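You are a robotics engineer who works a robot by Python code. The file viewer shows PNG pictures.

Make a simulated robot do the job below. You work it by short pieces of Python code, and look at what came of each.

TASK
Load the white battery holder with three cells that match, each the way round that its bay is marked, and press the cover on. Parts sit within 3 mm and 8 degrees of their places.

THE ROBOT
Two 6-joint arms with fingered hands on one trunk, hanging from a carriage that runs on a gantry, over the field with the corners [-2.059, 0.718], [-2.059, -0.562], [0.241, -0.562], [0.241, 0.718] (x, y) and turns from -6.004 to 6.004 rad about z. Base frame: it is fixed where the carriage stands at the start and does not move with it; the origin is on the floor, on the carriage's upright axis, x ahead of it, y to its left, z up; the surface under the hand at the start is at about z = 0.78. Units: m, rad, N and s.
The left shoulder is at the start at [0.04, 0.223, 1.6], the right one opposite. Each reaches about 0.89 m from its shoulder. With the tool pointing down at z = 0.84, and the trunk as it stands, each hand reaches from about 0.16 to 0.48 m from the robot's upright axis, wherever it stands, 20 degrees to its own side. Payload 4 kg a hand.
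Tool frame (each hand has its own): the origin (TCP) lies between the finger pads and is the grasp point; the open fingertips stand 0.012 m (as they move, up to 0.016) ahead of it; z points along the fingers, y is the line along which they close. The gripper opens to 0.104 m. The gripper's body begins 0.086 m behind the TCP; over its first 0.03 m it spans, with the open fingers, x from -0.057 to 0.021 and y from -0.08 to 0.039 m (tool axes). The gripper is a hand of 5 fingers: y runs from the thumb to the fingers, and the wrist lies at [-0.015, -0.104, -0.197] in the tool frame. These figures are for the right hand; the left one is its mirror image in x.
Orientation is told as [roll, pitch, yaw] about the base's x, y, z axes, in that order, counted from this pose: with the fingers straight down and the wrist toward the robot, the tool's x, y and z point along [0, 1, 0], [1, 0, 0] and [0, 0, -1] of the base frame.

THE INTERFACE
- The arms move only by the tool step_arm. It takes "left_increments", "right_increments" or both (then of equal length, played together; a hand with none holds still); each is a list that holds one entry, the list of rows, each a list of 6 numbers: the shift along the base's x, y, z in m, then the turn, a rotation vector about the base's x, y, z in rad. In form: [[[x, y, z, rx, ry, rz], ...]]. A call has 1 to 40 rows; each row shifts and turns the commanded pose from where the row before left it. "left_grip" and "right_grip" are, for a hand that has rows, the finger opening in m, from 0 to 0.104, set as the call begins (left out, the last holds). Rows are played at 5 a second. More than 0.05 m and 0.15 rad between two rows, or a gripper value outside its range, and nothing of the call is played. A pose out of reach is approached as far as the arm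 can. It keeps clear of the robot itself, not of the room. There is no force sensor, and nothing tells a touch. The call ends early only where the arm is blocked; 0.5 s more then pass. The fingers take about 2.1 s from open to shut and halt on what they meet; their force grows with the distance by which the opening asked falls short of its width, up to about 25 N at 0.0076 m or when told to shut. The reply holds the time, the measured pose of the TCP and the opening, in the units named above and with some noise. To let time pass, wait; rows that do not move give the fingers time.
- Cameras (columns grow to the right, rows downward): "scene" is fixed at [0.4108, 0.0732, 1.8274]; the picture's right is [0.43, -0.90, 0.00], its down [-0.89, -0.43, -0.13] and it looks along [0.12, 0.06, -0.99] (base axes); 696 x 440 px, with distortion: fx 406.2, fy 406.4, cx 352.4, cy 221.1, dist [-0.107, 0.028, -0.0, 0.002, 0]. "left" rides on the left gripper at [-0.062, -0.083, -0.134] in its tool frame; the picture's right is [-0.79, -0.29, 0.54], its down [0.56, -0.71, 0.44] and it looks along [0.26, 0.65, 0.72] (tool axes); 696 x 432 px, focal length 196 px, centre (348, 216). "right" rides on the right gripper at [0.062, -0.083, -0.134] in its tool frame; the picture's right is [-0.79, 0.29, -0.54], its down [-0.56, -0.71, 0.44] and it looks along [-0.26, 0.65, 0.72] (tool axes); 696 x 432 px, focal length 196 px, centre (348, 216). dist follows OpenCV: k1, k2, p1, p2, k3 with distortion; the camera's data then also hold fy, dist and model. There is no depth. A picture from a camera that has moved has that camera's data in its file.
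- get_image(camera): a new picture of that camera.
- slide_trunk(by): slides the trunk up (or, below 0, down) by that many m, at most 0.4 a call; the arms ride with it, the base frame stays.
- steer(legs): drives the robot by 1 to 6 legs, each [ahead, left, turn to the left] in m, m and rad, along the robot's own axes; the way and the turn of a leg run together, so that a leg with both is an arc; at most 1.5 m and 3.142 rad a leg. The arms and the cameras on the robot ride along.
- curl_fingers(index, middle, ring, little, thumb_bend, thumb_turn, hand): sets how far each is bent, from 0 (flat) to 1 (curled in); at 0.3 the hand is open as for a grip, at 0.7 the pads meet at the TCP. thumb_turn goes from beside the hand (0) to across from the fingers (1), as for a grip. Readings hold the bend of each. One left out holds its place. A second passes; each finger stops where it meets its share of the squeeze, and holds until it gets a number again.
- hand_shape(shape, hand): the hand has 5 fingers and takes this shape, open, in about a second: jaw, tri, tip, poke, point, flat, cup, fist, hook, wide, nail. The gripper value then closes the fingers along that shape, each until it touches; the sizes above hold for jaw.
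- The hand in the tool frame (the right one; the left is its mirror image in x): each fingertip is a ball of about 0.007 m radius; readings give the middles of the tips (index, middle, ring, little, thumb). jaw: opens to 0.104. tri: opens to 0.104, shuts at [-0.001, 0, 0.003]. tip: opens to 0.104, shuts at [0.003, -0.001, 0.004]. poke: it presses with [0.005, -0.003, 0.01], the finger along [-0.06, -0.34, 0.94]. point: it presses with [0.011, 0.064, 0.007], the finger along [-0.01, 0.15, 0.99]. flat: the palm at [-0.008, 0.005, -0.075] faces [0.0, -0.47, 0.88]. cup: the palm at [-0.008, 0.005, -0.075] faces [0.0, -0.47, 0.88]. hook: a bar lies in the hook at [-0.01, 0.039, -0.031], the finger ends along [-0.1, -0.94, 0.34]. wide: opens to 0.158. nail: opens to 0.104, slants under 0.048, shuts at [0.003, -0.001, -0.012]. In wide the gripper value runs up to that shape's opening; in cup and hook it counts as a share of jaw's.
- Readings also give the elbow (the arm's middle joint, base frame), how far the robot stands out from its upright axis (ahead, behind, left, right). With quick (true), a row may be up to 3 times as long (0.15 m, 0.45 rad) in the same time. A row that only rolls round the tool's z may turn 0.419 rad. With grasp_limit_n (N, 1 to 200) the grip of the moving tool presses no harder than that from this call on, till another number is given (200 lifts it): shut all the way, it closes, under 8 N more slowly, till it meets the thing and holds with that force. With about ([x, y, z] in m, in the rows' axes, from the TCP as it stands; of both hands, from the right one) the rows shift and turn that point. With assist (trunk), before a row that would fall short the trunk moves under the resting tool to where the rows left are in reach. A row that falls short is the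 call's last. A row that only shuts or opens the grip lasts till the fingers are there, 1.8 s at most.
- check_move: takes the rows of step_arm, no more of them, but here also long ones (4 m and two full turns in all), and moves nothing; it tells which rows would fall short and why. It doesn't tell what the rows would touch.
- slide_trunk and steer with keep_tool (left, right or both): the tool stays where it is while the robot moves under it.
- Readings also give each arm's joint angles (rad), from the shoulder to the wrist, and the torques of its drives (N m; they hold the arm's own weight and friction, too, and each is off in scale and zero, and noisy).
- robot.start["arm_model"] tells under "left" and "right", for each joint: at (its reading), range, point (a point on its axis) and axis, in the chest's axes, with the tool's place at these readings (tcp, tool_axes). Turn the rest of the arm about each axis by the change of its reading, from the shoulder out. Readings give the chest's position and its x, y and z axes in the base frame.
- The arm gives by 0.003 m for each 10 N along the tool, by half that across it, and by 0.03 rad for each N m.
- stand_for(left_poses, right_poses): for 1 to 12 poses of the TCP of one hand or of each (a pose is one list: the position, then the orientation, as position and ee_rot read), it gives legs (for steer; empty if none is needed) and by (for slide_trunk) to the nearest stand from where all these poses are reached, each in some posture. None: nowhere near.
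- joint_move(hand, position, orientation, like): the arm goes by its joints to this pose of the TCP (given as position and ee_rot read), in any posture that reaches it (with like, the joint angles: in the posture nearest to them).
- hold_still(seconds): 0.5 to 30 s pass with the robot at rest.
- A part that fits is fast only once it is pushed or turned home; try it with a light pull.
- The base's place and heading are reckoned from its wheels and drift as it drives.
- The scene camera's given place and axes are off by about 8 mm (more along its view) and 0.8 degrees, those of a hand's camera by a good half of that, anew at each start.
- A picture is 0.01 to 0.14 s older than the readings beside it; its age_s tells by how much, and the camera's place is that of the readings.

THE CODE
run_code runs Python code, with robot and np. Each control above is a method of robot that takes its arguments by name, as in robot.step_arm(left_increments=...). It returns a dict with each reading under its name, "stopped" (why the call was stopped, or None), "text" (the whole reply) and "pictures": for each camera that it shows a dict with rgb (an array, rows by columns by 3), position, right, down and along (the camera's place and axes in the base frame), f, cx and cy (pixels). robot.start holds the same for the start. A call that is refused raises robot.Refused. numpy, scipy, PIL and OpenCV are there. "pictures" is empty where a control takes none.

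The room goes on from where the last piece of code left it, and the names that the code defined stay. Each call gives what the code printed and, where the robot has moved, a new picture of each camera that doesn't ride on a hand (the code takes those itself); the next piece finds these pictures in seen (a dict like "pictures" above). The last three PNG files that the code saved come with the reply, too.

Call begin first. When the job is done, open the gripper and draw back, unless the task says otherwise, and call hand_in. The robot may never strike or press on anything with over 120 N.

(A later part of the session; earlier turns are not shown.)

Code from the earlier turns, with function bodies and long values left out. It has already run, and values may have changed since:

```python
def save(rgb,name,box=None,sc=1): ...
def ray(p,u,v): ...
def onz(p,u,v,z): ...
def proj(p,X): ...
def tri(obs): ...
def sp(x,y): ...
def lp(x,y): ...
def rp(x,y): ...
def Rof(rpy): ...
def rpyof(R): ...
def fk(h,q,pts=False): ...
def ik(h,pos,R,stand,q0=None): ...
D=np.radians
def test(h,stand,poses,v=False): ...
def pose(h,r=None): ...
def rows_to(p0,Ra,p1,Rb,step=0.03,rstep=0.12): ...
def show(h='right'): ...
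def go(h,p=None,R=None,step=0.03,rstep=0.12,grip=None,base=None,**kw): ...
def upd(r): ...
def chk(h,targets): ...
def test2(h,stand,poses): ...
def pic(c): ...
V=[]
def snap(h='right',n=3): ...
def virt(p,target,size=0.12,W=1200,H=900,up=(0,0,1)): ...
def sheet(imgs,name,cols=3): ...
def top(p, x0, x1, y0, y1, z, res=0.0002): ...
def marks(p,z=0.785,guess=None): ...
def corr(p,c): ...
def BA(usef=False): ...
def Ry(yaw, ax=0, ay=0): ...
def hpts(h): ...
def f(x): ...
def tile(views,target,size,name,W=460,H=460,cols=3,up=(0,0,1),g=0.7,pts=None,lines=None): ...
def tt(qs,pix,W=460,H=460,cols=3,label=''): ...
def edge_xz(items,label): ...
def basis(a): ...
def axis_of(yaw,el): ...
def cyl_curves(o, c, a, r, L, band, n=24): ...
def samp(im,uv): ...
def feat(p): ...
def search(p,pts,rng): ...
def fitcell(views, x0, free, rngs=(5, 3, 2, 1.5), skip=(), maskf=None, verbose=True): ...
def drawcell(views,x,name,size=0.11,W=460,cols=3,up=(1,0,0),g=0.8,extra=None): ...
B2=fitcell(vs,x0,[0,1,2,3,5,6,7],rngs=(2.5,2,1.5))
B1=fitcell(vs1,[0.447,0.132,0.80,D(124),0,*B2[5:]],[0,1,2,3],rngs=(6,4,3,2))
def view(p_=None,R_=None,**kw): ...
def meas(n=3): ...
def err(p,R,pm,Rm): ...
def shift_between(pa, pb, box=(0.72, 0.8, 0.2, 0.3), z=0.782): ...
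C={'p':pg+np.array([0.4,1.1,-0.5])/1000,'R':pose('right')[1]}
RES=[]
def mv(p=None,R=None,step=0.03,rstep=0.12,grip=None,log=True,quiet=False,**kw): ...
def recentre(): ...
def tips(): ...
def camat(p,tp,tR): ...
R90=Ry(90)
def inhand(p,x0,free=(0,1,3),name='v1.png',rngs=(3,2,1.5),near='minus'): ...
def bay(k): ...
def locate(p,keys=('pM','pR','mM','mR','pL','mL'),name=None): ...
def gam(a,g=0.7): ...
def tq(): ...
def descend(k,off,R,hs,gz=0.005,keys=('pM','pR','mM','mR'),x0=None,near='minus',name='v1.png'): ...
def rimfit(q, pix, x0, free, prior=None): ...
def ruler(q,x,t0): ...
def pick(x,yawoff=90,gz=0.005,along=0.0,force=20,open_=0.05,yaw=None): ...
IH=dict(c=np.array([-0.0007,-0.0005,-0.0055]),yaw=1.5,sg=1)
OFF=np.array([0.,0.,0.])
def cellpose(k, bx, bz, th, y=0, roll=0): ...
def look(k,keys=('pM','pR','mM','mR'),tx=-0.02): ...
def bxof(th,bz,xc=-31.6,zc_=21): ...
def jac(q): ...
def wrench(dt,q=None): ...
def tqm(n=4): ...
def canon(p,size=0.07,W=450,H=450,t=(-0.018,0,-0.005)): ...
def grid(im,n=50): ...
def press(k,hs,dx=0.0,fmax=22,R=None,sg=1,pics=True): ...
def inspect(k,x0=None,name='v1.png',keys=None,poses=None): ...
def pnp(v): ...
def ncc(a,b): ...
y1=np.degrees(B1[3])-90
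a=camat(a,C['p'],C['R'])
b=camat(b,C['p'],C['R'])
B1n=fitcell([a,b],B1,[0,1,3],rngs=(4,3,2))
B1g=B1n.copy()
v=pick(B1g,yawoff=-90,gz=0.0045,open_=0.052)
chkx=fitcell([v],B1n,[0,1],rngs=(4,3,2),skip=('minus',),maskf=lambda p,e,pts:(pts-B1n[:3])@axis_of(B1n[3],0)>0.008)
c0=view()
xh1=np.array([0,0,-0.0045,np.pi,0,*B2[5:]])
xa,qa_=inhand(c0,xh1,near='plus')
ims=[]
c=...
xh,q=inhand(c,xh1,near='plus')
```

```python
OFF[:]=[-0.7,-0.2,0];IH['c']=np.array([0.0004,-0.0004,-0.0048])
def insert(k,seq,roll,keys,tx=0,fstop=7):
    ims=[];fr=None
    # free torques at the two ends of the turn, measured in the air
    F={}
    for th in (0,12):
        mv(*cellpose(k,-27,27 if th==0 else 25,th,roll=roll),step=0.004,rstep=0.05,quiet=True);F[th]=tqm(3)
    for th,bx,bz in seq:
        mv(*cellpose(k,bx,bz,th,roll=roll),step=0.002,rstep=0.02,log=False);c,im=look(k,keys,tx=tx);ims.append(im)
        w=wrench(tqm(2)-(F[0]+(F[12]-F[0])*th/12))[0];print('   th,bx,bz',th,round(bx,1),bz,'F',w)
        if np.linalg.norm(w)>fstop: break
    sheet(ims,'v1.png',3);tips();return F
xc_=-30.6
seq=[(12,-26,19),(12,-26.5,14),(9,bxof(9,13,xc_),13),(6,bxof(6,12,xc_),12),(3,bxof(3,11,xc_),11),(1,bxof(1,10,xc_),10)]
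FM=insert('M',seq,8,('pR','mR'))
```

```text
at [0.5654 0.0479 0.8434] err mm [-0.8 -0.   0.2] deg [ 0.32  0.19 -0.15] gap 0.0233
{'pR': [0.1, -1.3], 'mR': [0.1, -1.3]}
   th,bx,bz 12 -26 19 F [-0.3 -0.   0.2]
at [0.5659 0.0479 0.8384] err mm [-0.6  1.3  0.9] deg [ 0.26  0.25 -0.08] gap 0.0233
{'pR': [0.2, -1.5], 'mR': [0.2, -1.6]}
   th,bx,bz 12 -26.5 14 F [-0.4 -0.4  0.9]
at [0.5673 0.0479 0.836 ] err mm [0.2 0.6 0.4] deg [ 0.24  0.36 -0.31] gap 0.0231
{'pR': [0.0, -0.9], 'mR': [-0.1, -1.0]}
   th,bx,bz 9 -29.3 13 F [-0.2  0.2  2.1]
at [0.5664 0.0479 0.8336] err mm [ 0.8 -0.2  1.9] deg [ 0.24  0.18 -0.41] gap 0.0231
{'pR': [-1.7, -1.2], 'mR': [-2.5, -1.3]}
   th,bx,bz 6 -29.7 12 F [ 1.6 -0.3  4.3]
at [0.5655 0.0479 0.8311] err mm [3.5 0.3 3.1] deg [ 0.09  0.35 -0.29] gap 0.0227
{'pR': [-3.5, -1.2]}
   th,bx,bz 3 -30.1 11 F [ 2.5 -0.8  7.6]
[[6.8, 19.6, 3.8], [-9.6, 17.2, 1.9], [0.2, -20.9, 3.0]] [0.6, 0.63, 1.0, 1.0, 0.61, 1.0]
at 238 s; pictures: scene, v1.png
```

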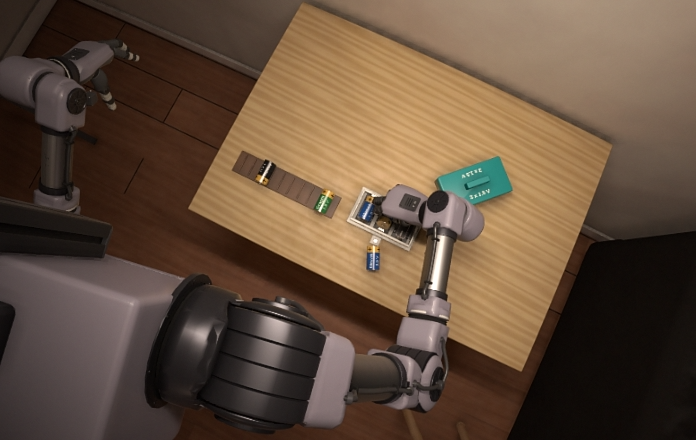

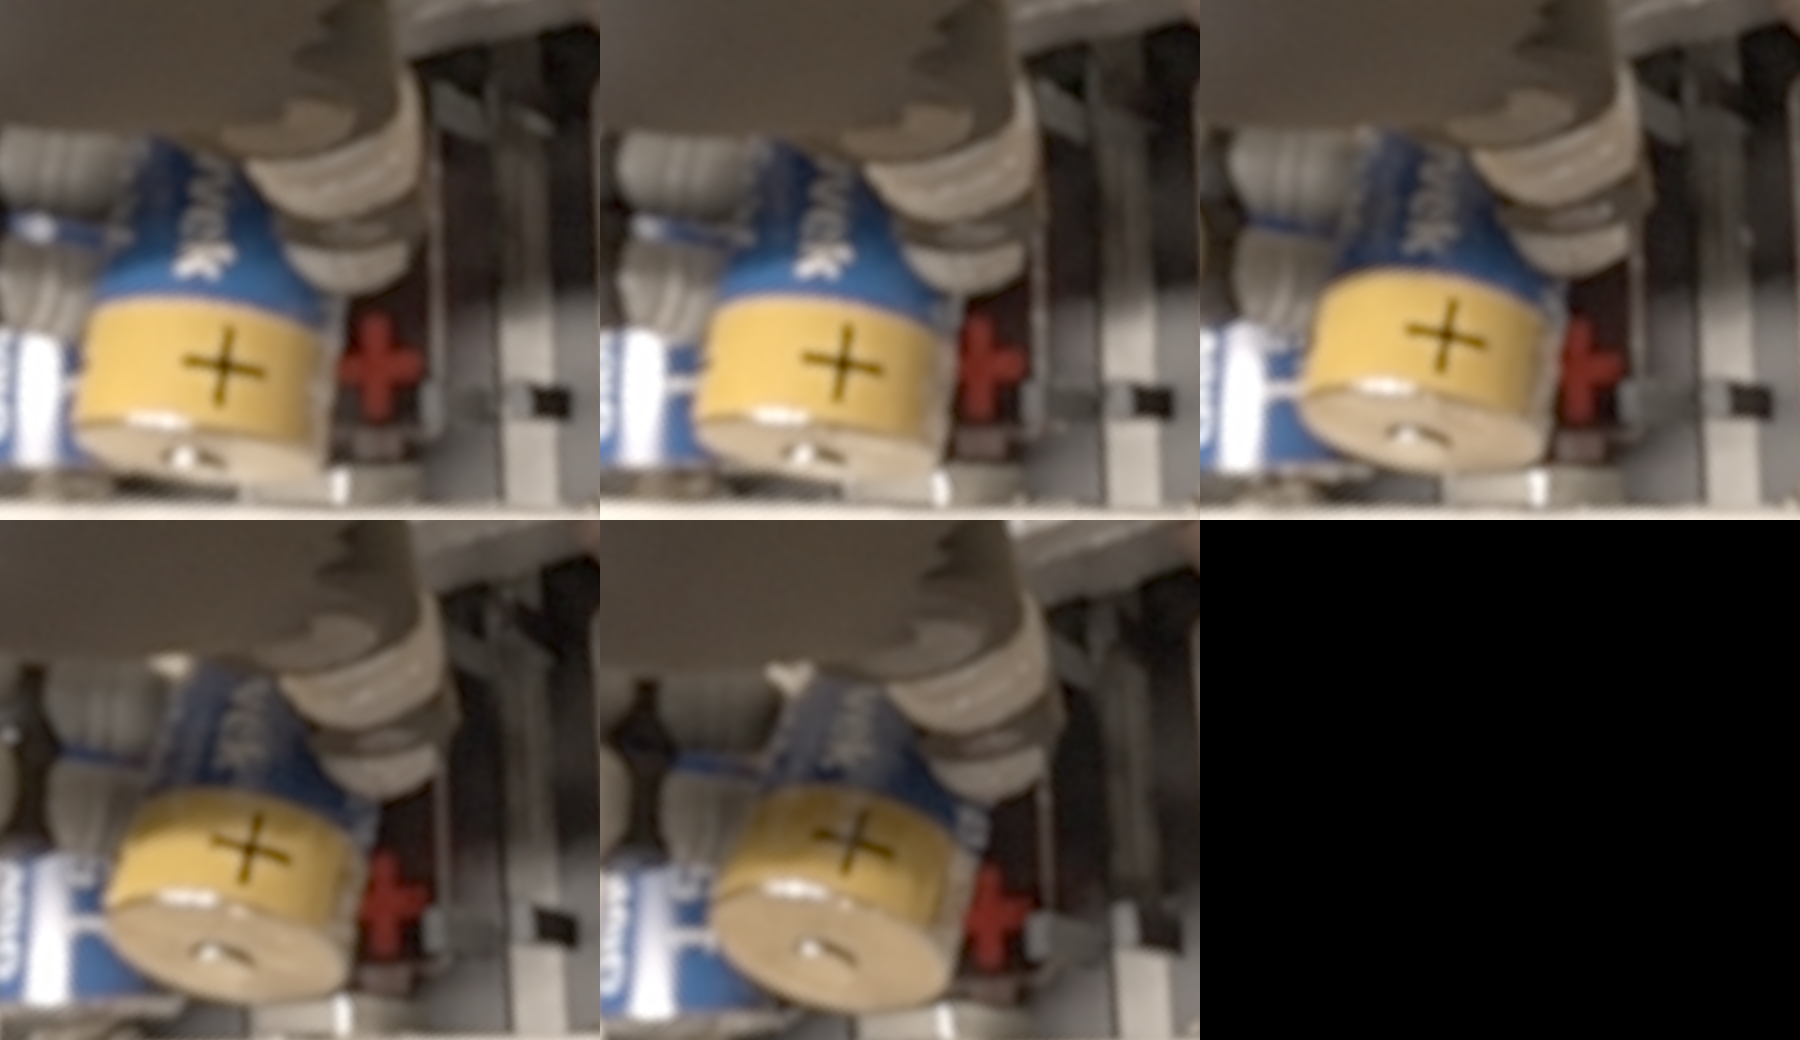

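```python
c_hit=V[-1];C_hit=(C['p'].copy(),C['R'].copy())
mv(C['p']+[0,0,0.012],step=0.003,log=False);print(wrench(tqm(1)-FM[0])[0])
mv(C['p']+[0,0,0.028],step=0.005,log=False);tips()
c5=view()
q5v=virt(camat(c5,[0,0,0],R90),[-0.022,0,-0.002],0.06,900,700,up=(1,0,0))
qh=virt(camat(c_hit,[0,0,0],R90),[-0.022,0,-0.002],0.06,900,700,up=(1,0,0))
sheet([gam(q['rgb'],0.8) for q in (q5v,qh)],'v1.png',2)
```

```text
at [0.5655 0.0479 0.8431] err mm [-0.2  1.2  0.1] deg [ 0.09  0.35 -0.17] gap 0.0243
[-1.1 -0.3  0.3]
at [0.5655 0.0479 0.8711] err mm [1.6 0.7 0.8] deg [ 0.09  0.29 -0.12] gap 0.0231
[[7.5, 19.4, 3.0], [-10.1, 18.5, 4.0], [0.6, -19.8, 2.4]] [0.61, 0.61, 1.0, 1.0, 0.62, 1.0]
at 241 s; pictures: scene, v1.png
```

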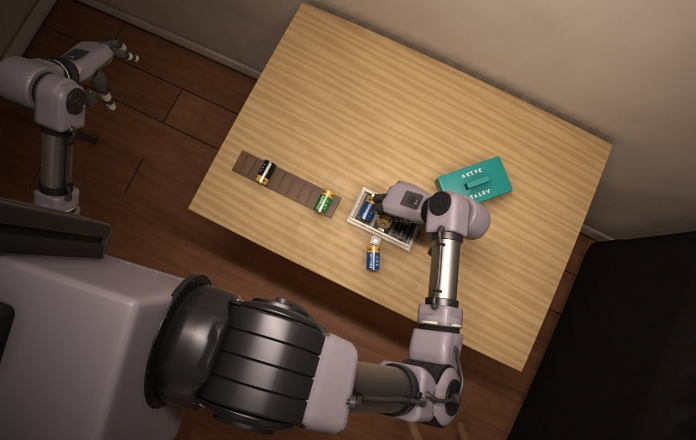

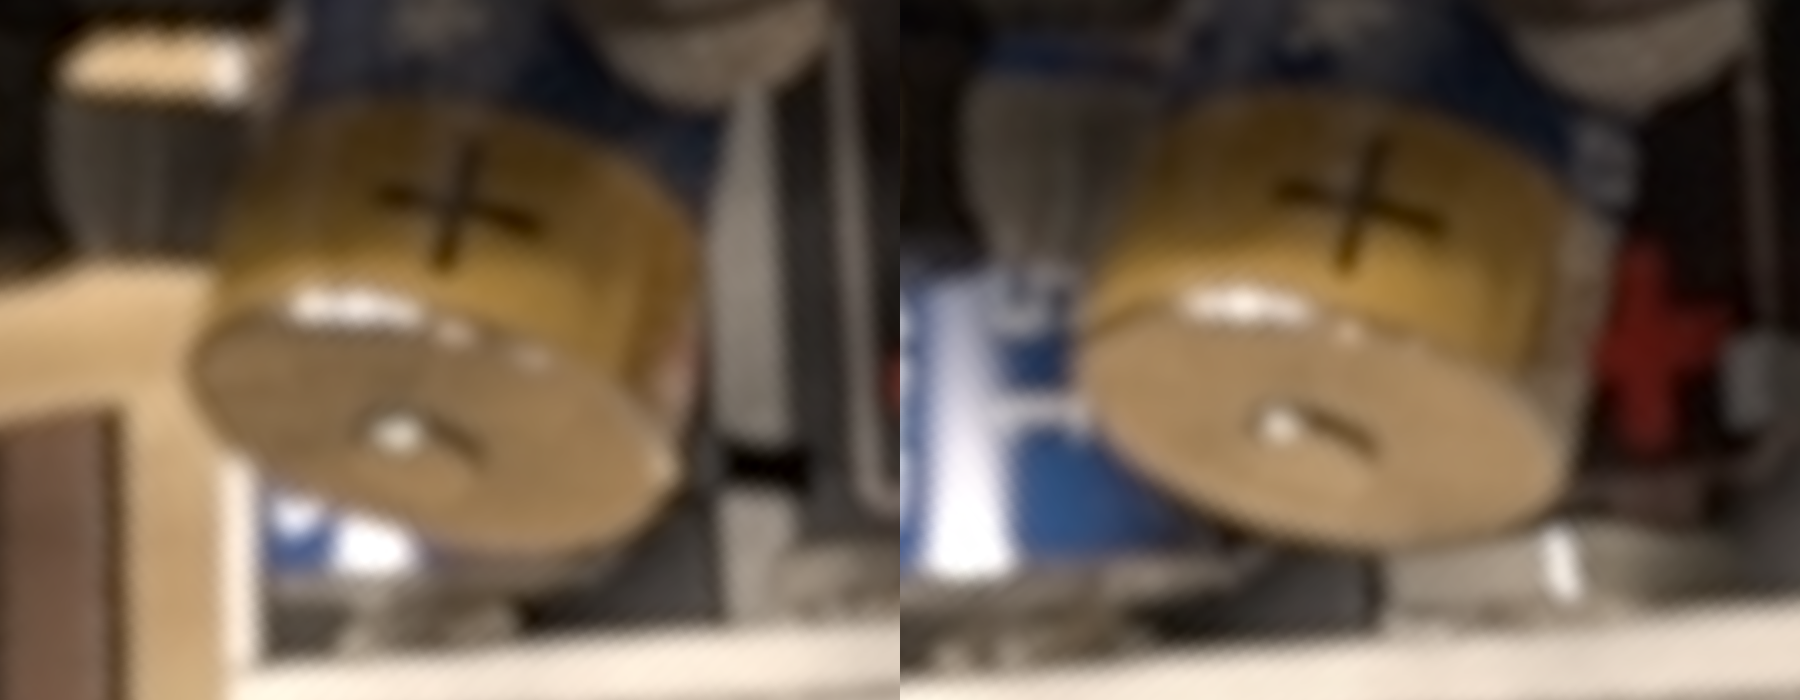

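```python
pk=[(193,372),(215,330),(270,308),(440,322),(540,357),(620,405),(675,470),(650,520),(590,545),(520,552),(430,538),(340,508),(260,462),(210,415)]
Fp=rimfit(q5v,pk,[-0.027,0,0.005,0,D(-20),0.0163],[0,1,2,3,4])
Fp=rimfit(q5v,pk,[-0.027,-0.0005,0.005,0,D(-20),0.0163],[0,2,3,4])
cc=Fp[:3]+axis_of(Fp[3],Fp[4])*0.029;print('centre in hand',cc*1000)
```

```text
face [-27.9   1.   -1. ] yaw/el [ -4.7 -20.7] r 16.3 res [ 0.5 -0.7 -1.6  1.5  1.5  1.2 -4.2  3.5  1.7 -2.4 -1.8 -1.2  1.   1. ]
face [-28.4  -0.5   1.2] yaw/el [ -5.1 -20.1] r 16.3 res [ 3.5  1.3 -1.2  0.5  1.1  2.3  0.2  7.2  2.5 -2.8 -2.9 -2.2  0.8  2.3]
centre in hand [-1.3114 -2.9055 -8.7195]
at 241 s; pictures: none, as the robot has not moved
```

```python
mv([0.57,0.05,0.885],Ry(90,0,-8),step=0.01,rstep=0.06)
mv([0.69,0.12,0.875],Ry(90,0,-20),step=0.015,rstep=0.06)
mv([0.69,0.12,0.82],step=0.01);fr=tqm(2)
for z in (0.814,0.811,0.809,0.807,0.805,0.803):
    mv([0.69,0.12,z],step=0.003,log=False);w=wrench(tqm(1)-fr)[0];print(w)
    if w[2]>2.0:break
mv(grip=0.036);mv(grip=0.05)
mv([0.69,0.12,0.845],step=0.01)
mv([0.725,0.14,0.85],Ry(90));a=view();a=camat(a,C['p'],C['R'])
mv([0.755,0.15,0.84],Ry(90));b=view();b=camat(b,C['p'],C['R'])
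B1n=fitcell([a,b],[0.692,0.118,0.7985,D(176),0,*B2[5:]],[0,1,3],rngs=(5,4,3,2))
drawcell([a,b],B1n,'v1.png',cols=2,W=600)
```

```text
at [0.57  0.05  0.885] err mm [1.3 1.4 2.2] deg [ 0.11 -0.02 -0.22] gap 0.0232
at [0.69  0.12  0.875] err mm [-0.3  1.2  0.2] deg [0.23 0.18 0.07] gap 0.0236
at [0.69 0.12 0.82] err mm [ 0.  -1.5  1.3] deg [0.23 0.06 0.07] gap 0.0239
at [0.69  0.12  0.814] err mm [-0.2  0.2 -0.4] deg [0.23 0.06 0.07] gap 0.024
[ 0.   0.1 -0.1]
at [0.69  0.12  0.811] err mm [ 0.5 -0.4  0.1] deg [0.23 0.06 0.07] gap 0.024
[-0.2  0.   0.2]
at [0.69  0.12  0.809] err mm [-1.2  0.5  0.8] deg [0.23 0.06 0.07] gap 0.024
[-0.5 -0.1  0.5]
at [0.69  0.12  0.807] err mm [-1.4 -0.4  1.5] deg [0.23 0.06 0.07] gap 0.0243
[-0.2 -0.2  0.9]
at [0.69  0.12  0.805] err mm [-1.1 -0.3  3.1] deg [0.23 0.12 0.01] gap 0.025
[-2.  -0.2  6.1]
at [0.69  0.12  0.805] err mm [1.7 1.  0.1] deg [ 0.29  0.06 -0.05] gap 0.0375
at [0.69  0.12  0.805] err mm [1.6 0.9 0.1] deg [ 0.29  0.06 -0.05] gap 0.0496
at [0.69  0.12  0.845] err mm [-0.9 -0.2 -0.6] deg [ 0.17  0.06 -0.05] gap 0.0497
at [0.725 0.14  0.85 ] err mm [-1.2  0.   0.2] deg [ 0.    0.29 -0.05] gap 0.0497
at [0.755 0.15  0.84 ] err mm [ 0.  -0.4  0.9] deg [0.06 0.17 0.01] gap 0.0497
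cell [0.693  0.12   0.7985] yaw/el [178.2   0. ] r,L,band [15.03 57.34 16.28] mad 0.27
at 259 s; pictures: scene, v1.png
```

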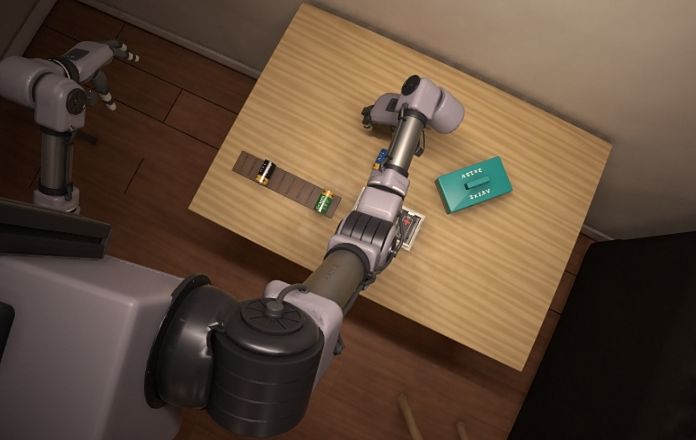

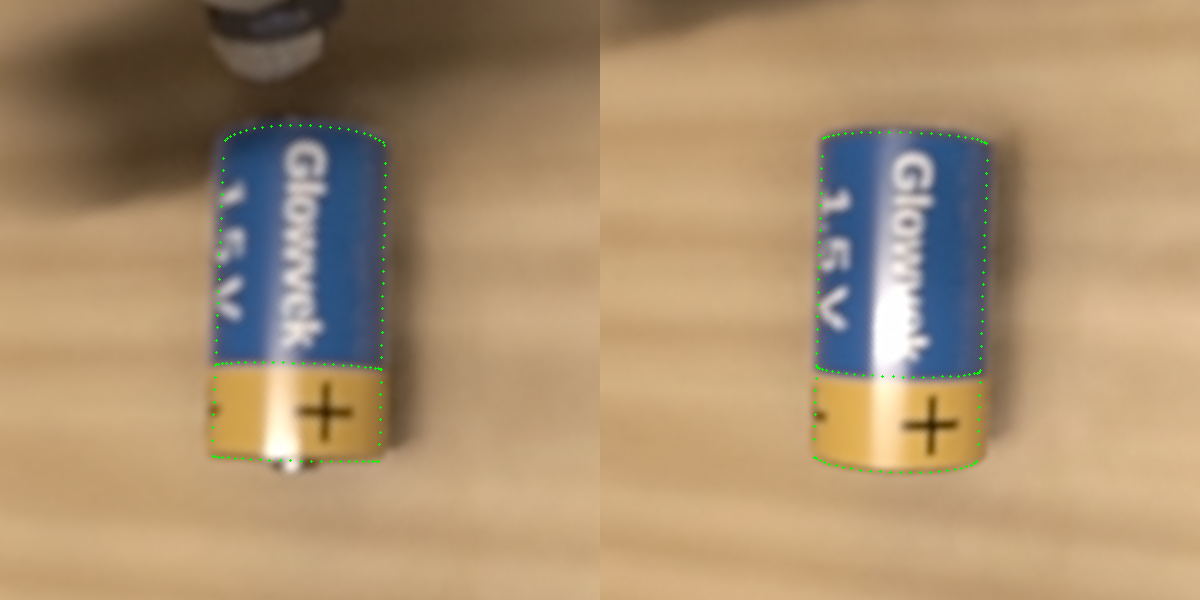

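```python
v=pick(B1n,yawoff=-90,gz=0.0035,open_=0.05)
chkx=fitcell([v],B1n,[0,1],rngs=(4,3,2),skip=('minus',),maskf=lambda p,e,pts:(pts-B1n[:3])@axis_of(B1n[3],0)>0.008)
assert np.linalg.norm(chkx[:2]-B1n[:2])<0.003
mv(grip=0.04);mv(grip=0.0,grasp_limit_n=18);tips();c0=view()
mv(C['p']+[0,0,0.02],step=0.005);tips()
mv(C['p']+[0,0,0.055],step=0.02)
mv([0.60,0.06,0.875],Ry(90,8,5),step=0.02)
c=view();xh1[2]=-0.0035
xa,qa_=inhand(c0,xh1,near='plus');xh,q=inhand(c,xh1,near='plus');drawcell([qa_,q],xh,'v2.png',cols=2,W=600,size=0.09)
```

```text
at [0.693 0.12  0.84 ] err mm [-0.6  1.4  0.2] deg [-0.   -0.11 -0.12] gap 0.0497
at [0.693 0.12  0.802] err mm [-0.6 -0.4  1.9] deg [-0.   -0.11 -0.12] gap 0.0497
cell [0.6927 0.1191 0.7985] yaw/el [178.2   0. ] r,L,band [15.03 57.34 16.28] mad 0.24
at [0.693 0.12  0.802] err mm [-0.7 -0.5  2. ] deg [-0.   -0.11 -0.12] gap 0.0401
at [0.693 0.12  0.802] err mm [-0.8 -0.7  2.2] deg [-0.   -0.11 -0.12] gap 0.0265
[[6.5, 19.4, 3.8], [-9.8, 20.1, 2.6], [-0.1, -21.9, 3.3]] [0.61, 0.61, 0.99, 1.0, 0.59, 1.0]
at [0.693 0.12  0.822] err mm [-1.5  0.5 -0.1] deg [-0.   -0.11 -0.12] gap 0.0258
[[6.5, 19.4, 3.8], [-9.7, 19.6, 4.1], [-0.1, -21.9, 3.3]] [0.6, 0.6, 1.0, 1.0, 0.59, 1.0]
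at [0.693 0.12  0.877] err mm [-1.9  1.1  0.8] deg [-0.12 -0.11 -0.12] gap 0.0258
at [0.6   0.06  0.875] err mm [-0.6  0.4 -0.5] deg [-0.    0.28 -0.28] gap 0.0257
cell [-0.     -0.0014 -0.0035] yaw/el [180.4   0. ] r,L,band [15.03 57.34 16.28] mad 0.2
cell [-0.0005 -0.0017 -0.0035] yaw/el [178.7   0. ] r,L,band [15.03 57.34 16.28] mad 0.27
at 270 s; pictures: scene, v2.png
```

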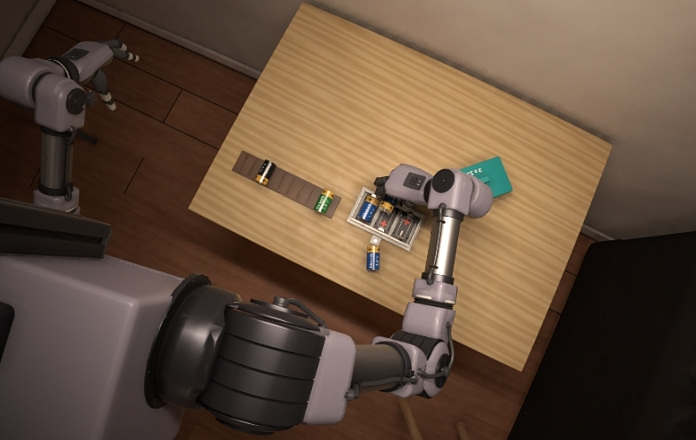

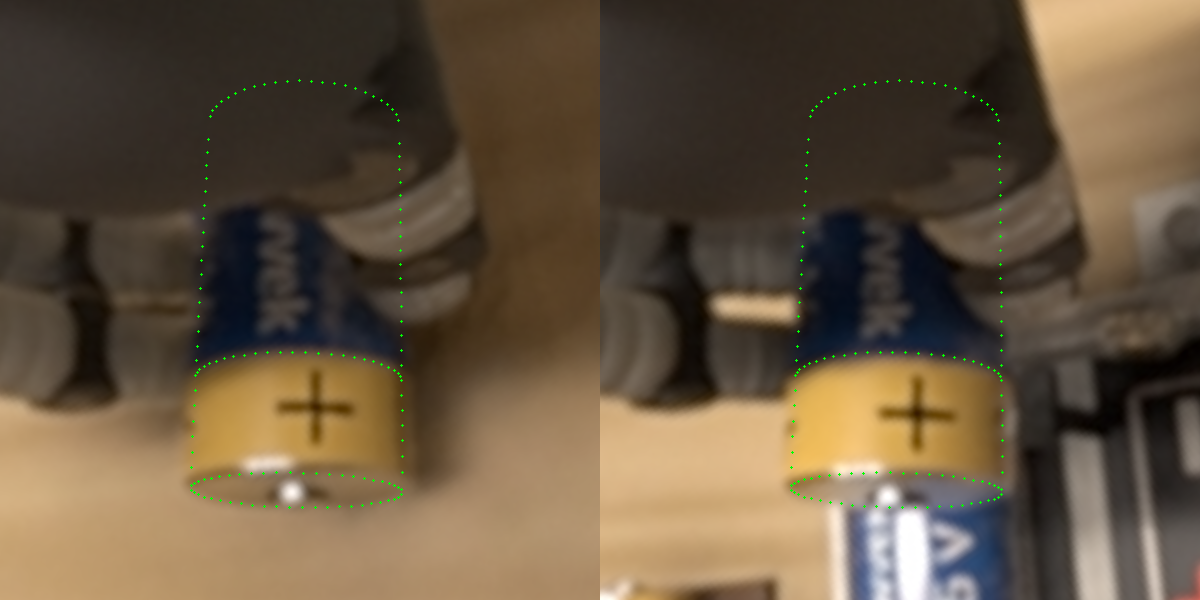

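```python
IH.update(c=np.array([-0.0003,-0.001,-0.0043]),yaw=-0.3,sg=-1);OFF[:]=[-0.5,-0.5,0]
def feel(k,roll,keys,th=11,bz=15,tx=0):
    F={}
    for t_ in (0,12):
        mv(*cellpose(k,-27,27 if t_==0 else 24,t_,roll=roll),step=0.005,rstep=0.05,quiet=True);F[t_]=tqm(2)
    mv(*cellpose(k,-26,19,th,roll=roll),step=0.003,quiet=True);f0=tqm(2)
    mv(*cellpose(k,-26.5,bz,th,roll=roll),step=0.003,quiet=True);f1=tqm(2);print('lowering',wrench(f1-f0)[0])
    ims=[]
    for bx in np.arange(-28,-34.1,-1):
        mv(*cellpose(k,bx,bz,th,roll=roll),step=0.002,log=False);c,im=look(k,keys,tx=tx);ims.append(im)
        t=tqm(1);w=wrench(t-f1)[0];print('   bx',bx,'F',w,'wrist',np.round(t-f1,2)[4:])
        if w[0]*IH['sg']>1.5:break
    sheet(ims[-3:],'v1.png',3);return F,bx
FM,bxc=feel('M',6,('pR','mR'))
```

```text
lowering [ 0.3  0.1 -0.4]
at [0.5677 0.0484 0.8384] err mm [0.1 0.5 1. ] deg [ 0.3   0.08 -0.13] gap 0.0249
{'pR': [0.2, -0.3], 'mR': [0.3, -0.3]}
   bx -28.0 F [-0.4 -0.2  0.3] wrist [-0.01  0.    0.01]
at [0.5687 0.0484 0.8384] err mm [ 0.6 -0.2  0.1] deg [ 0.3   0.08 -0.13] gap 0.0249
{'pR': [-0.3, -0.0], 'mR': [-0.0, -0.0]}
   bx -29.0 F [-0.5 -0.4  0.7] wrist [-0.01 -0.01 -0.03]
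at [0.5697 0.0485 0.8384] err mm [ 0.1 -0.1 -0.1] deg [ 0.3   0.08 -0.13] gap 0.0254
{'pR': [0.2, -0.6], 'mR': [0.3, -0.6]}
   bx -30.0 F [-0.6 -0.2  0.2] wrist [-0.01  0.01 -0.01]
at [0.5707 0.0485 0.8384] err mm [ 0.3  0.4 -1.1] deg [ 0.3   0.2  -0.11] gap 0.0251
{'pR': [0.5, -0.0], 'mR': [0.7, 0.1]}
   bx -31.0 F [-2.  -0.4  1.1] wrist [-0.09  0.31 -0.06]
at 286 s; pictures: scene, v1.png
```

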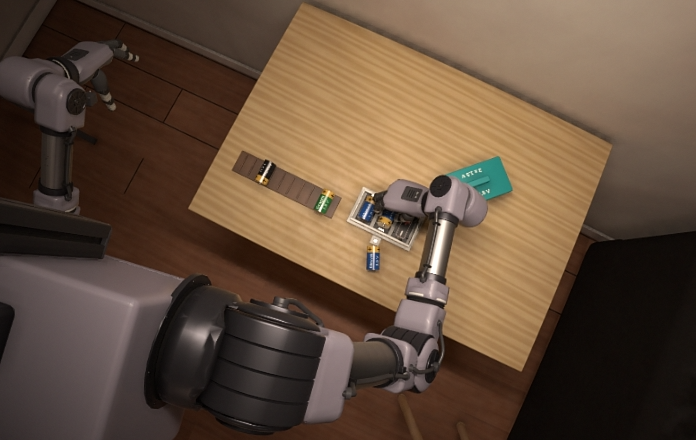

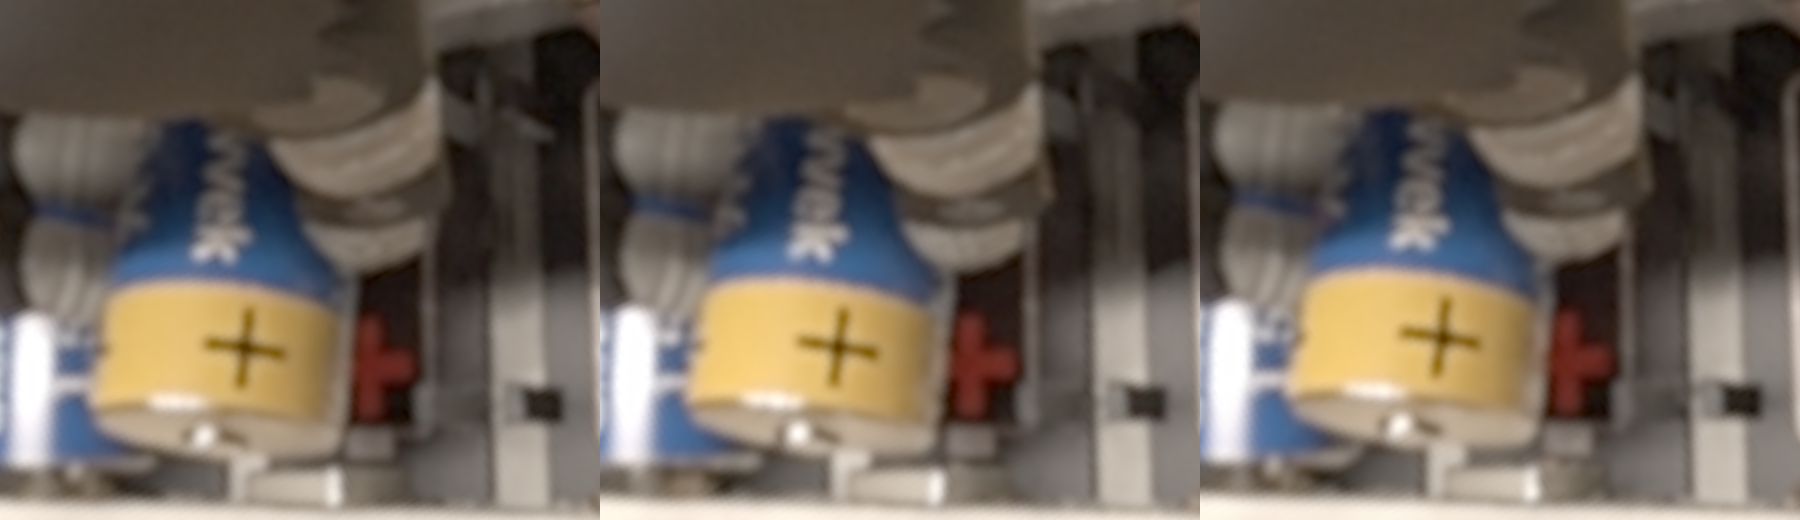

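```python
def level(k,F,roll,keys,seq,tx=0,fstop=5):
    ims=[]
    for th,bz,xc in seq:
        mv(*cellpose(k,bxof(th,bz,xc),bz,th,roll=roll),step=0.0015,rstep=0.02,log=False);c,im=look(k,keys,tx=tx);ims.append(im)
        w=wrench(tqm(1)-(F[0]+(F[12]-F[0])*th/12))[0];print('   th,bz',th,bz,'F',w)
        if w[2]>fstop or (w[2]>3 and bz+61*np.sin(D(th))>16): break
    sheet(ims,'v1.png',3);tips()
level('M',FM,6,('pR','mR'),[(8,15,-32.2),(6,15,-32.2),(4,14.5,-32.2),(2.5,13.5,-31.8),(1,12,-31.3),(0.5,9.5,-30.8)])
```

```text
at [0.5697 0.0485 0.837 ] err mm [-0.5  0.3  0.7] deg [-0.02  0.18 -0.09] gap 0.0251
{'pR': [0.7, 0.1], 'mR': [0.6, 0.2]}
   th,bz 8 15 F [-2.3 -0.5  0.5]
at [0.5691 0.0485 0.8361] err mm [-0.3 -1.8  0.2] deg [ 0.13  0.53 -0.14] gap 0.0251
{'pR': [0.9, 0.1], 'mR': [0.1, -0.0]}
   th,bz 6 15 F [-2.1 -0.1  0.1]
at [0.5685 0.0484 0.8346] err mm [-0.7  0.2  1. ] deg [ 0.18  0.19 -0.16] gap 0.0251
{'pR': [0.8, -0.6], 'mR': [-1.8, -0.8]}
   th,bz 4 14.5 F [-0.8  0.2 -0.1]
at [0.5676 0.0484 0.8328] err mm [-0.1  0.6  0.6] deg [-0.05  0.27 -0.08] gap 0.0251
{'pR': [0.4, -0.6], 'mR': [-5.3, -0.4]}
   th,bz 2.5 13.5 F [-0.4 -0.4 -0. ]
at [0.5667 0.0484 0.8306] err mm [-0.9  1.   0.8] deg [-0.16  0.23 -0.02] gap 0.0251
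{'pR': [-0.4, -0.6], 'mR': [-4.2, -0.5]}
   th,bz 1 12 F [-0.1 -0.2 -0. ]
at [0.5661 0.0484 0.8278] err mm [-0.9 -0.   2. ] deg [ 0.07  0.33 -0.17] gap 0.0247
{'pR': [-0.2, -0.5]}
   th,bz 0.5 9.5 F [-0.8 -0.6  3. ]
[[6.5, 19.4, 3.8], [-10.3, 20.8, 3.8], [-0.1, -21.0, 3.5]] [0.6, 0.6, 1.0, 1.0, 0.58, 1.0]
at 296 s; pictures: scene, v1.png
```

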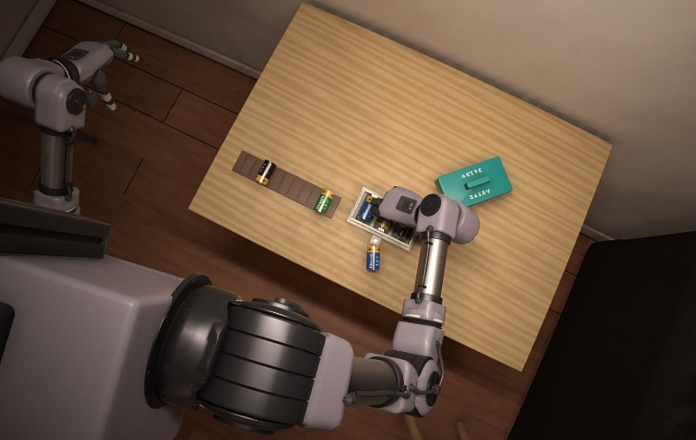

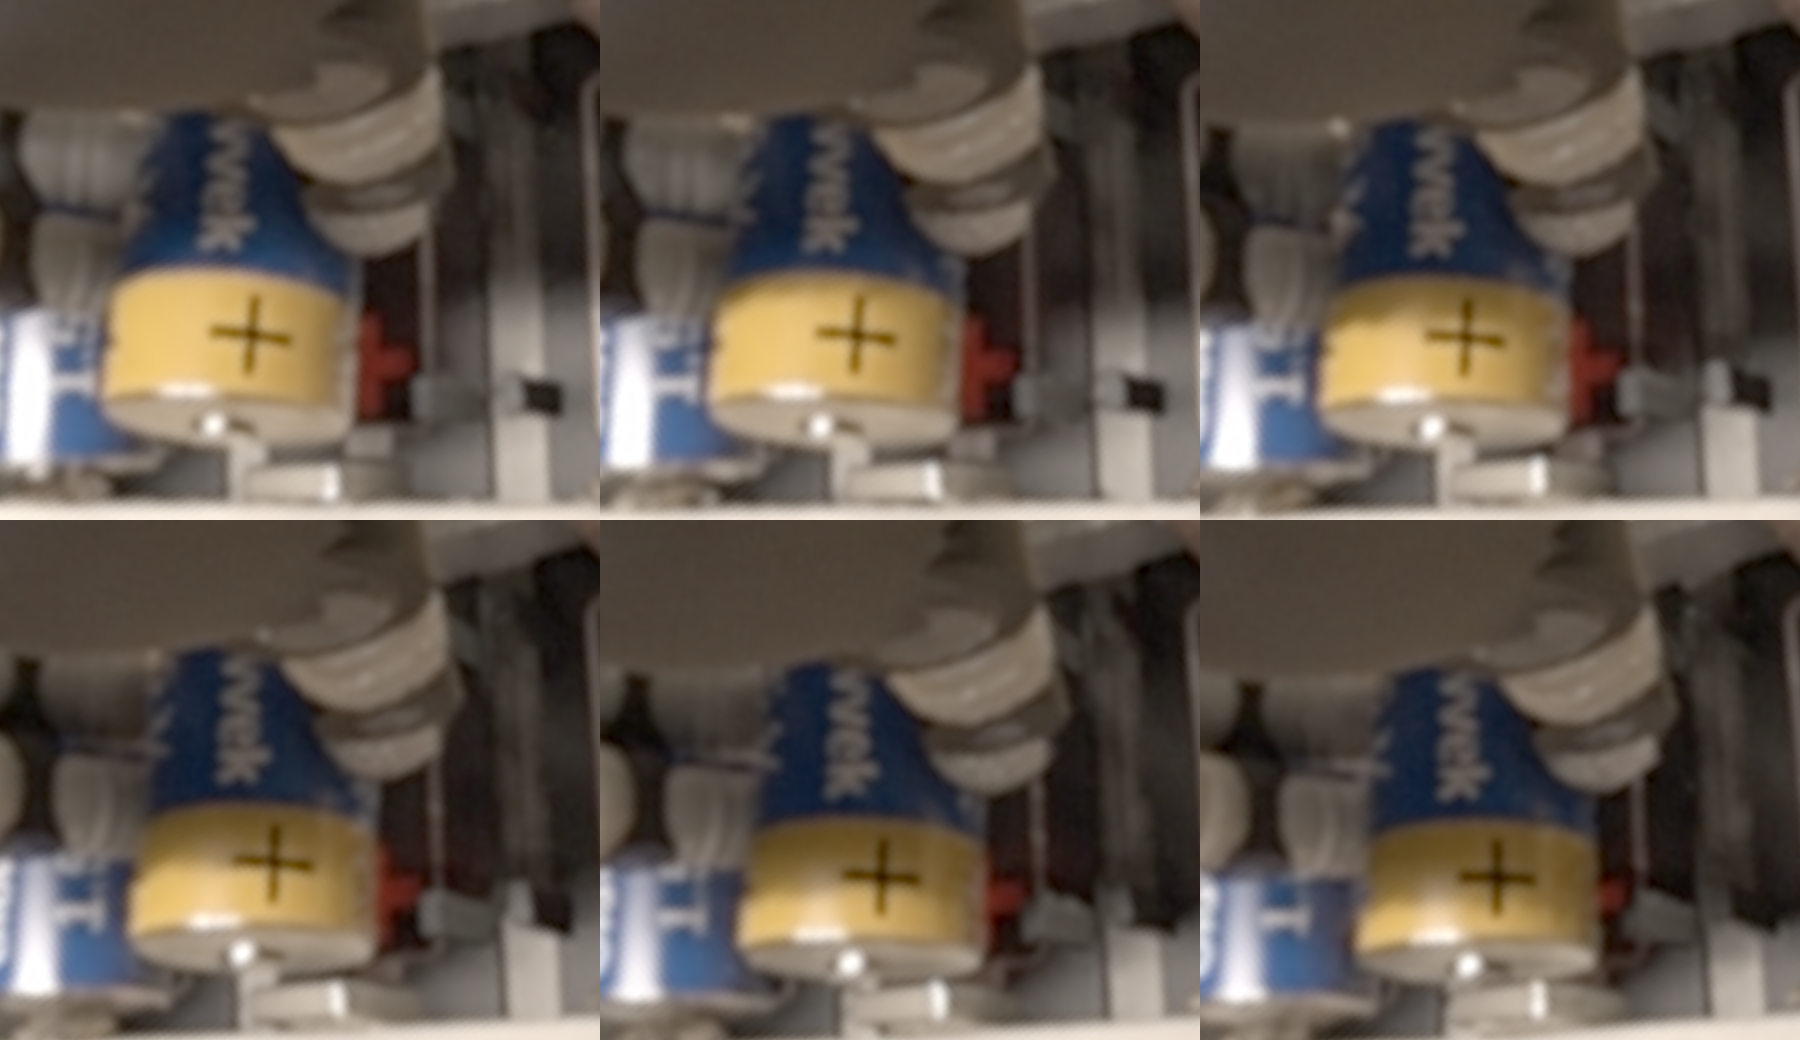

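```python
level('M',FM,6,('pR',),[(0,7.5,-30.5)])
mv(grip=0.037,log=False);tips();print(wrench(tqm(1)-FM[0])[0])
mv(C['p']+[0,0,0.036],step=0.006,log=False)
c,im=look('M',('pR','mR'),tx=0);save(im,'v2.png')
```

```text
at [0.5657 0.0484 0.8256] err mm [-0.5  0.7  2.2] deg [-0.04  0.03 -0.08] gap 0.0252
{'pR': [-1.8, -0.3]}
   th,bz 0 7.5 F [-1.4 -0.2  6.2]
[[6.5, 19.4, 3.8], [-10.3, 20.8, 3.8], [1.0, -22.2, 3.0]] [0.6, 0.6, 1.0, 1.0, 0.58, 1.0]
at [0.5657 0.0484 0.8256] err mm [-0.4 -0.9  1. ] deg [-0.04  0.14 -0.07] gap 0.0376
[[8.1, 26.1, 4.5], [-10.3, 25.5, 4.6], [0.3, -27.4, 3.4]] [0.55, 0.55, 0.96, 0.97, 0.54, 1.0]
[ 0.1 -0.   1. ]
at [0.5657 0.0484 0.8616] err mm [0.4 0.2 0.2] deg [-0.21 -0.03 -0.09] gap 0.0376
{'pR': [0.4, 0.7], 'mR': [0.2, 0.6]}
at 303 s; pictures: scene, v1.png, v2.png
```

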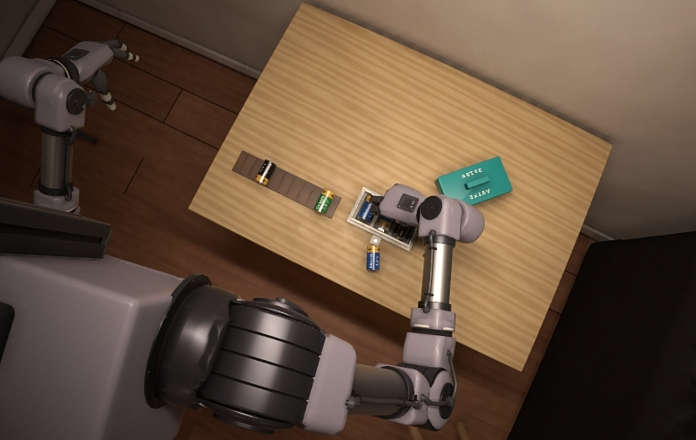

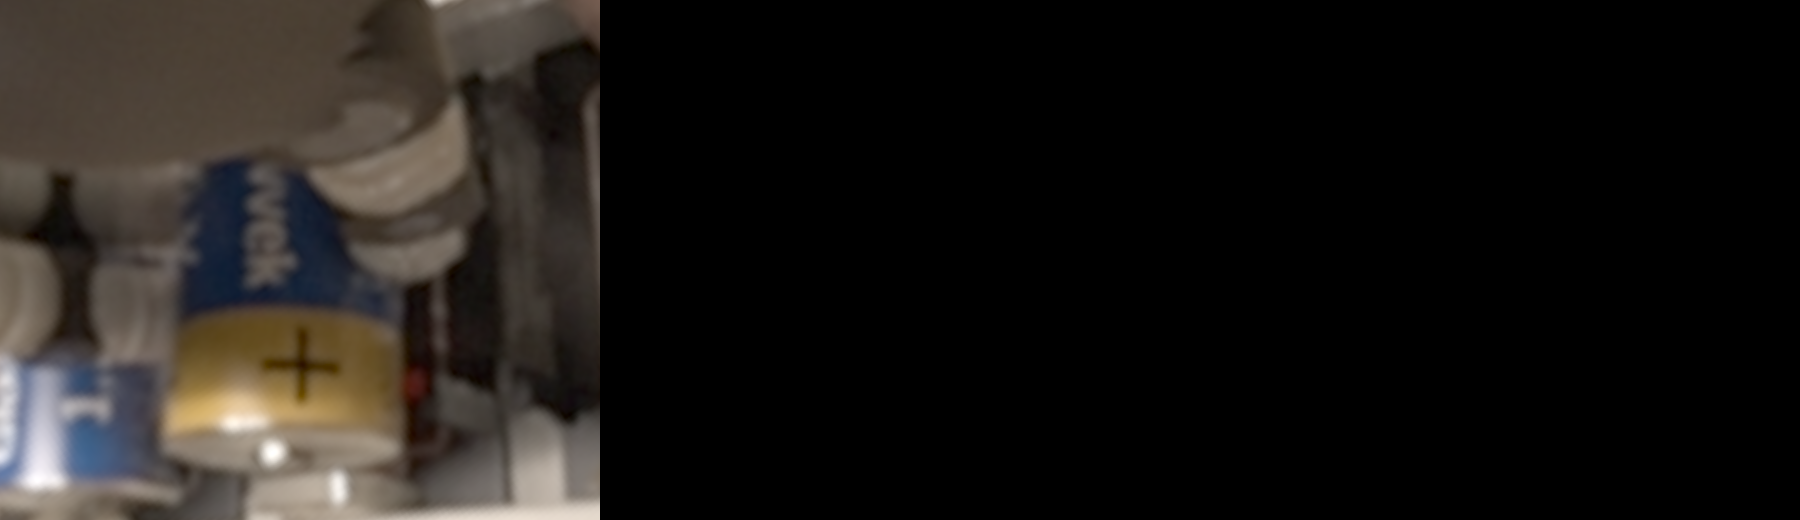

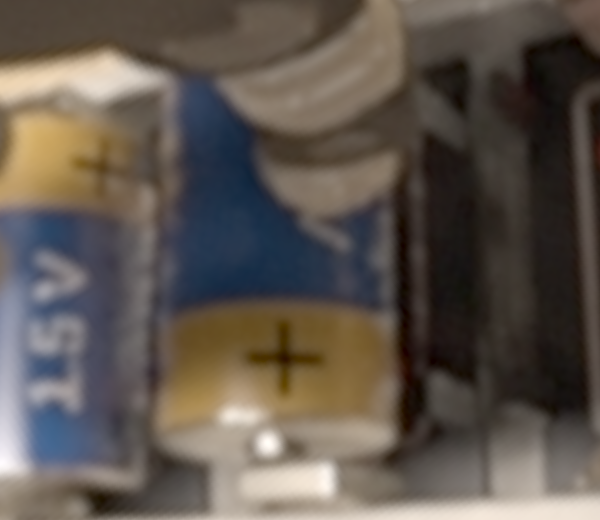

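```python
OFF[:]=[0,-0.2,0]
mv([*C['p'][:2],0.866],Ry(90),grip=0.0,log=False);upd(robot.hold_still(seconds=1.0))
press('M',[11,6,2,-2,-5,-8],dx=0.0,fmax=17)
mv(C['p']+[0,0,0.034],step=0.008,log=False)
PKEYS=('pR','mR')
vsM,xM=inspect('M',name='v2.png',poses=[([0.61,0.068,0.862],Ry(90)),([0.655,0.085,0.86],Ry(90)),([0.645,-0.01,0.87],Ry(90))])
```

```text
at [0.5657 0.0484 0.866 ] err mm [-0.1 -1.5 -0.1] deg [-0.11 -0.06 -0.16] gap 0.024
at [0.5654 0.0482 0.8597] err mm [-0.4  0.7 -0.5] deg [-0.06 -0.17 -0.3 ] gap 0.0001
at [0.5654 0.0482 0.8537] err mm [0.1 0.5 0.8] deg [-0.06 -0.23 -0.3 ] gap 0.0001
[[5.9, 5.1, 4.4], [-10.5, 0.4, 3.0], [-0.1, -0.6, 1.1]] [0.69, 0.72, 1.0, 1.0, 0.71, 1.0]
at [0.5654 0.0482 0.8507] err mm [0.5 1.1 0.3] deg [ 0.06 -0.17 -0.3 ] gap 0.0001
{'pM': [-0.3, -7.3], 'pR': [-0.3, -0.0], 'mR': [-0.2, -0.2]}
   h 11 F [-0.1 -0.3  0.5]
at [0.5654 0.0482 0.8457] err mm [ 1.  -0.2  2. ] deg [ 0.23 -0.11 -0.36] gap 0.0001
{'pM': [-2.7, -3.3], 'pR': [-1.2, -0.4], 'mR': [-1.0, -0.6]}
   h 6 F [-0.7  1.6  4.8]
at [0.5654 0.0482 0.8417] err mm [-0.2 -1.2  2.6] deg [ 0.11 -0.11 -0.36] gap 0.0001
{'pM': [-1.6, -2.6], 'pR': [-1.3, -0.1], 'mM': [4.0, 1.2], 'mR': [-1.4, -0.3]}
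   h 2 F [-1.2 -0.3  5.1]
at [0.5654 0.0482 0.8377] err mm [-0.8 -0.2  3.4] deg [ 0.11 -0.11 -0.36] gap 0.0001
{'pM': [-0.1, 0.5], 'pR': [-1.8, -0.4], 'mM': [2.3, -0.2], 'mR': [-1.5, -0.6]}
   h -2 F [-1.   0.2  5.3]
at [0.5654 0.0482 0.8347] err mm [ 0.3 -0.6  4. ] deg [ 0.17  0.06 -0.19] gap 0.0001
{'pM': [0.8, 2.0], 'pR': [-2.2, -0.7], 'mM': [1.0, -1.4], 'mR': [-2.4, -1.1]}
   h -5 F [-1.   0.2  8.1]
at [0.5654 0.0482 0.8317] err mm [ 0.4 -0.6  6.9] deg [ 0.17  0.17 -0.13] gap 0.0001
{'pR': [-3.5, -1.3], 'mM': [-0.2, -2.0], 'mR': [-3.0, -1.6]}
   h -8 F [-4.  -0.3 19.3]
[[5.9, 6.4, 4.2], [-10.5, 0.4, 3.0], [0.3, 0.1, 0.6]] [0.69, 0.72, 1.0, 1.0, 0.73, 1.0]
at [0.5654 0.0482 0.8657] err mm [ 1.3 -0.9  0.8] deg [-0.11  0.34 -0.3 ] gap 0.0001
{'pR': [1.0, 0.9], 'mR': [1.1, 0.8]}
{'pR': [1.2, 0.5], 'mR': [1.3, 0.5]}
{'pR': [-1.0, -0.4], 'mR': [-0.8, -0.6]}
cell [0.5655 0.0483 0.8154] yaw/el [181.2   1.2] r,L,band [15.03 57.34 16.28] mad 0.26
rel [ 0.  -0.1 18.1]
at 329 s; pictures: scene, v1.png, v2.png
```

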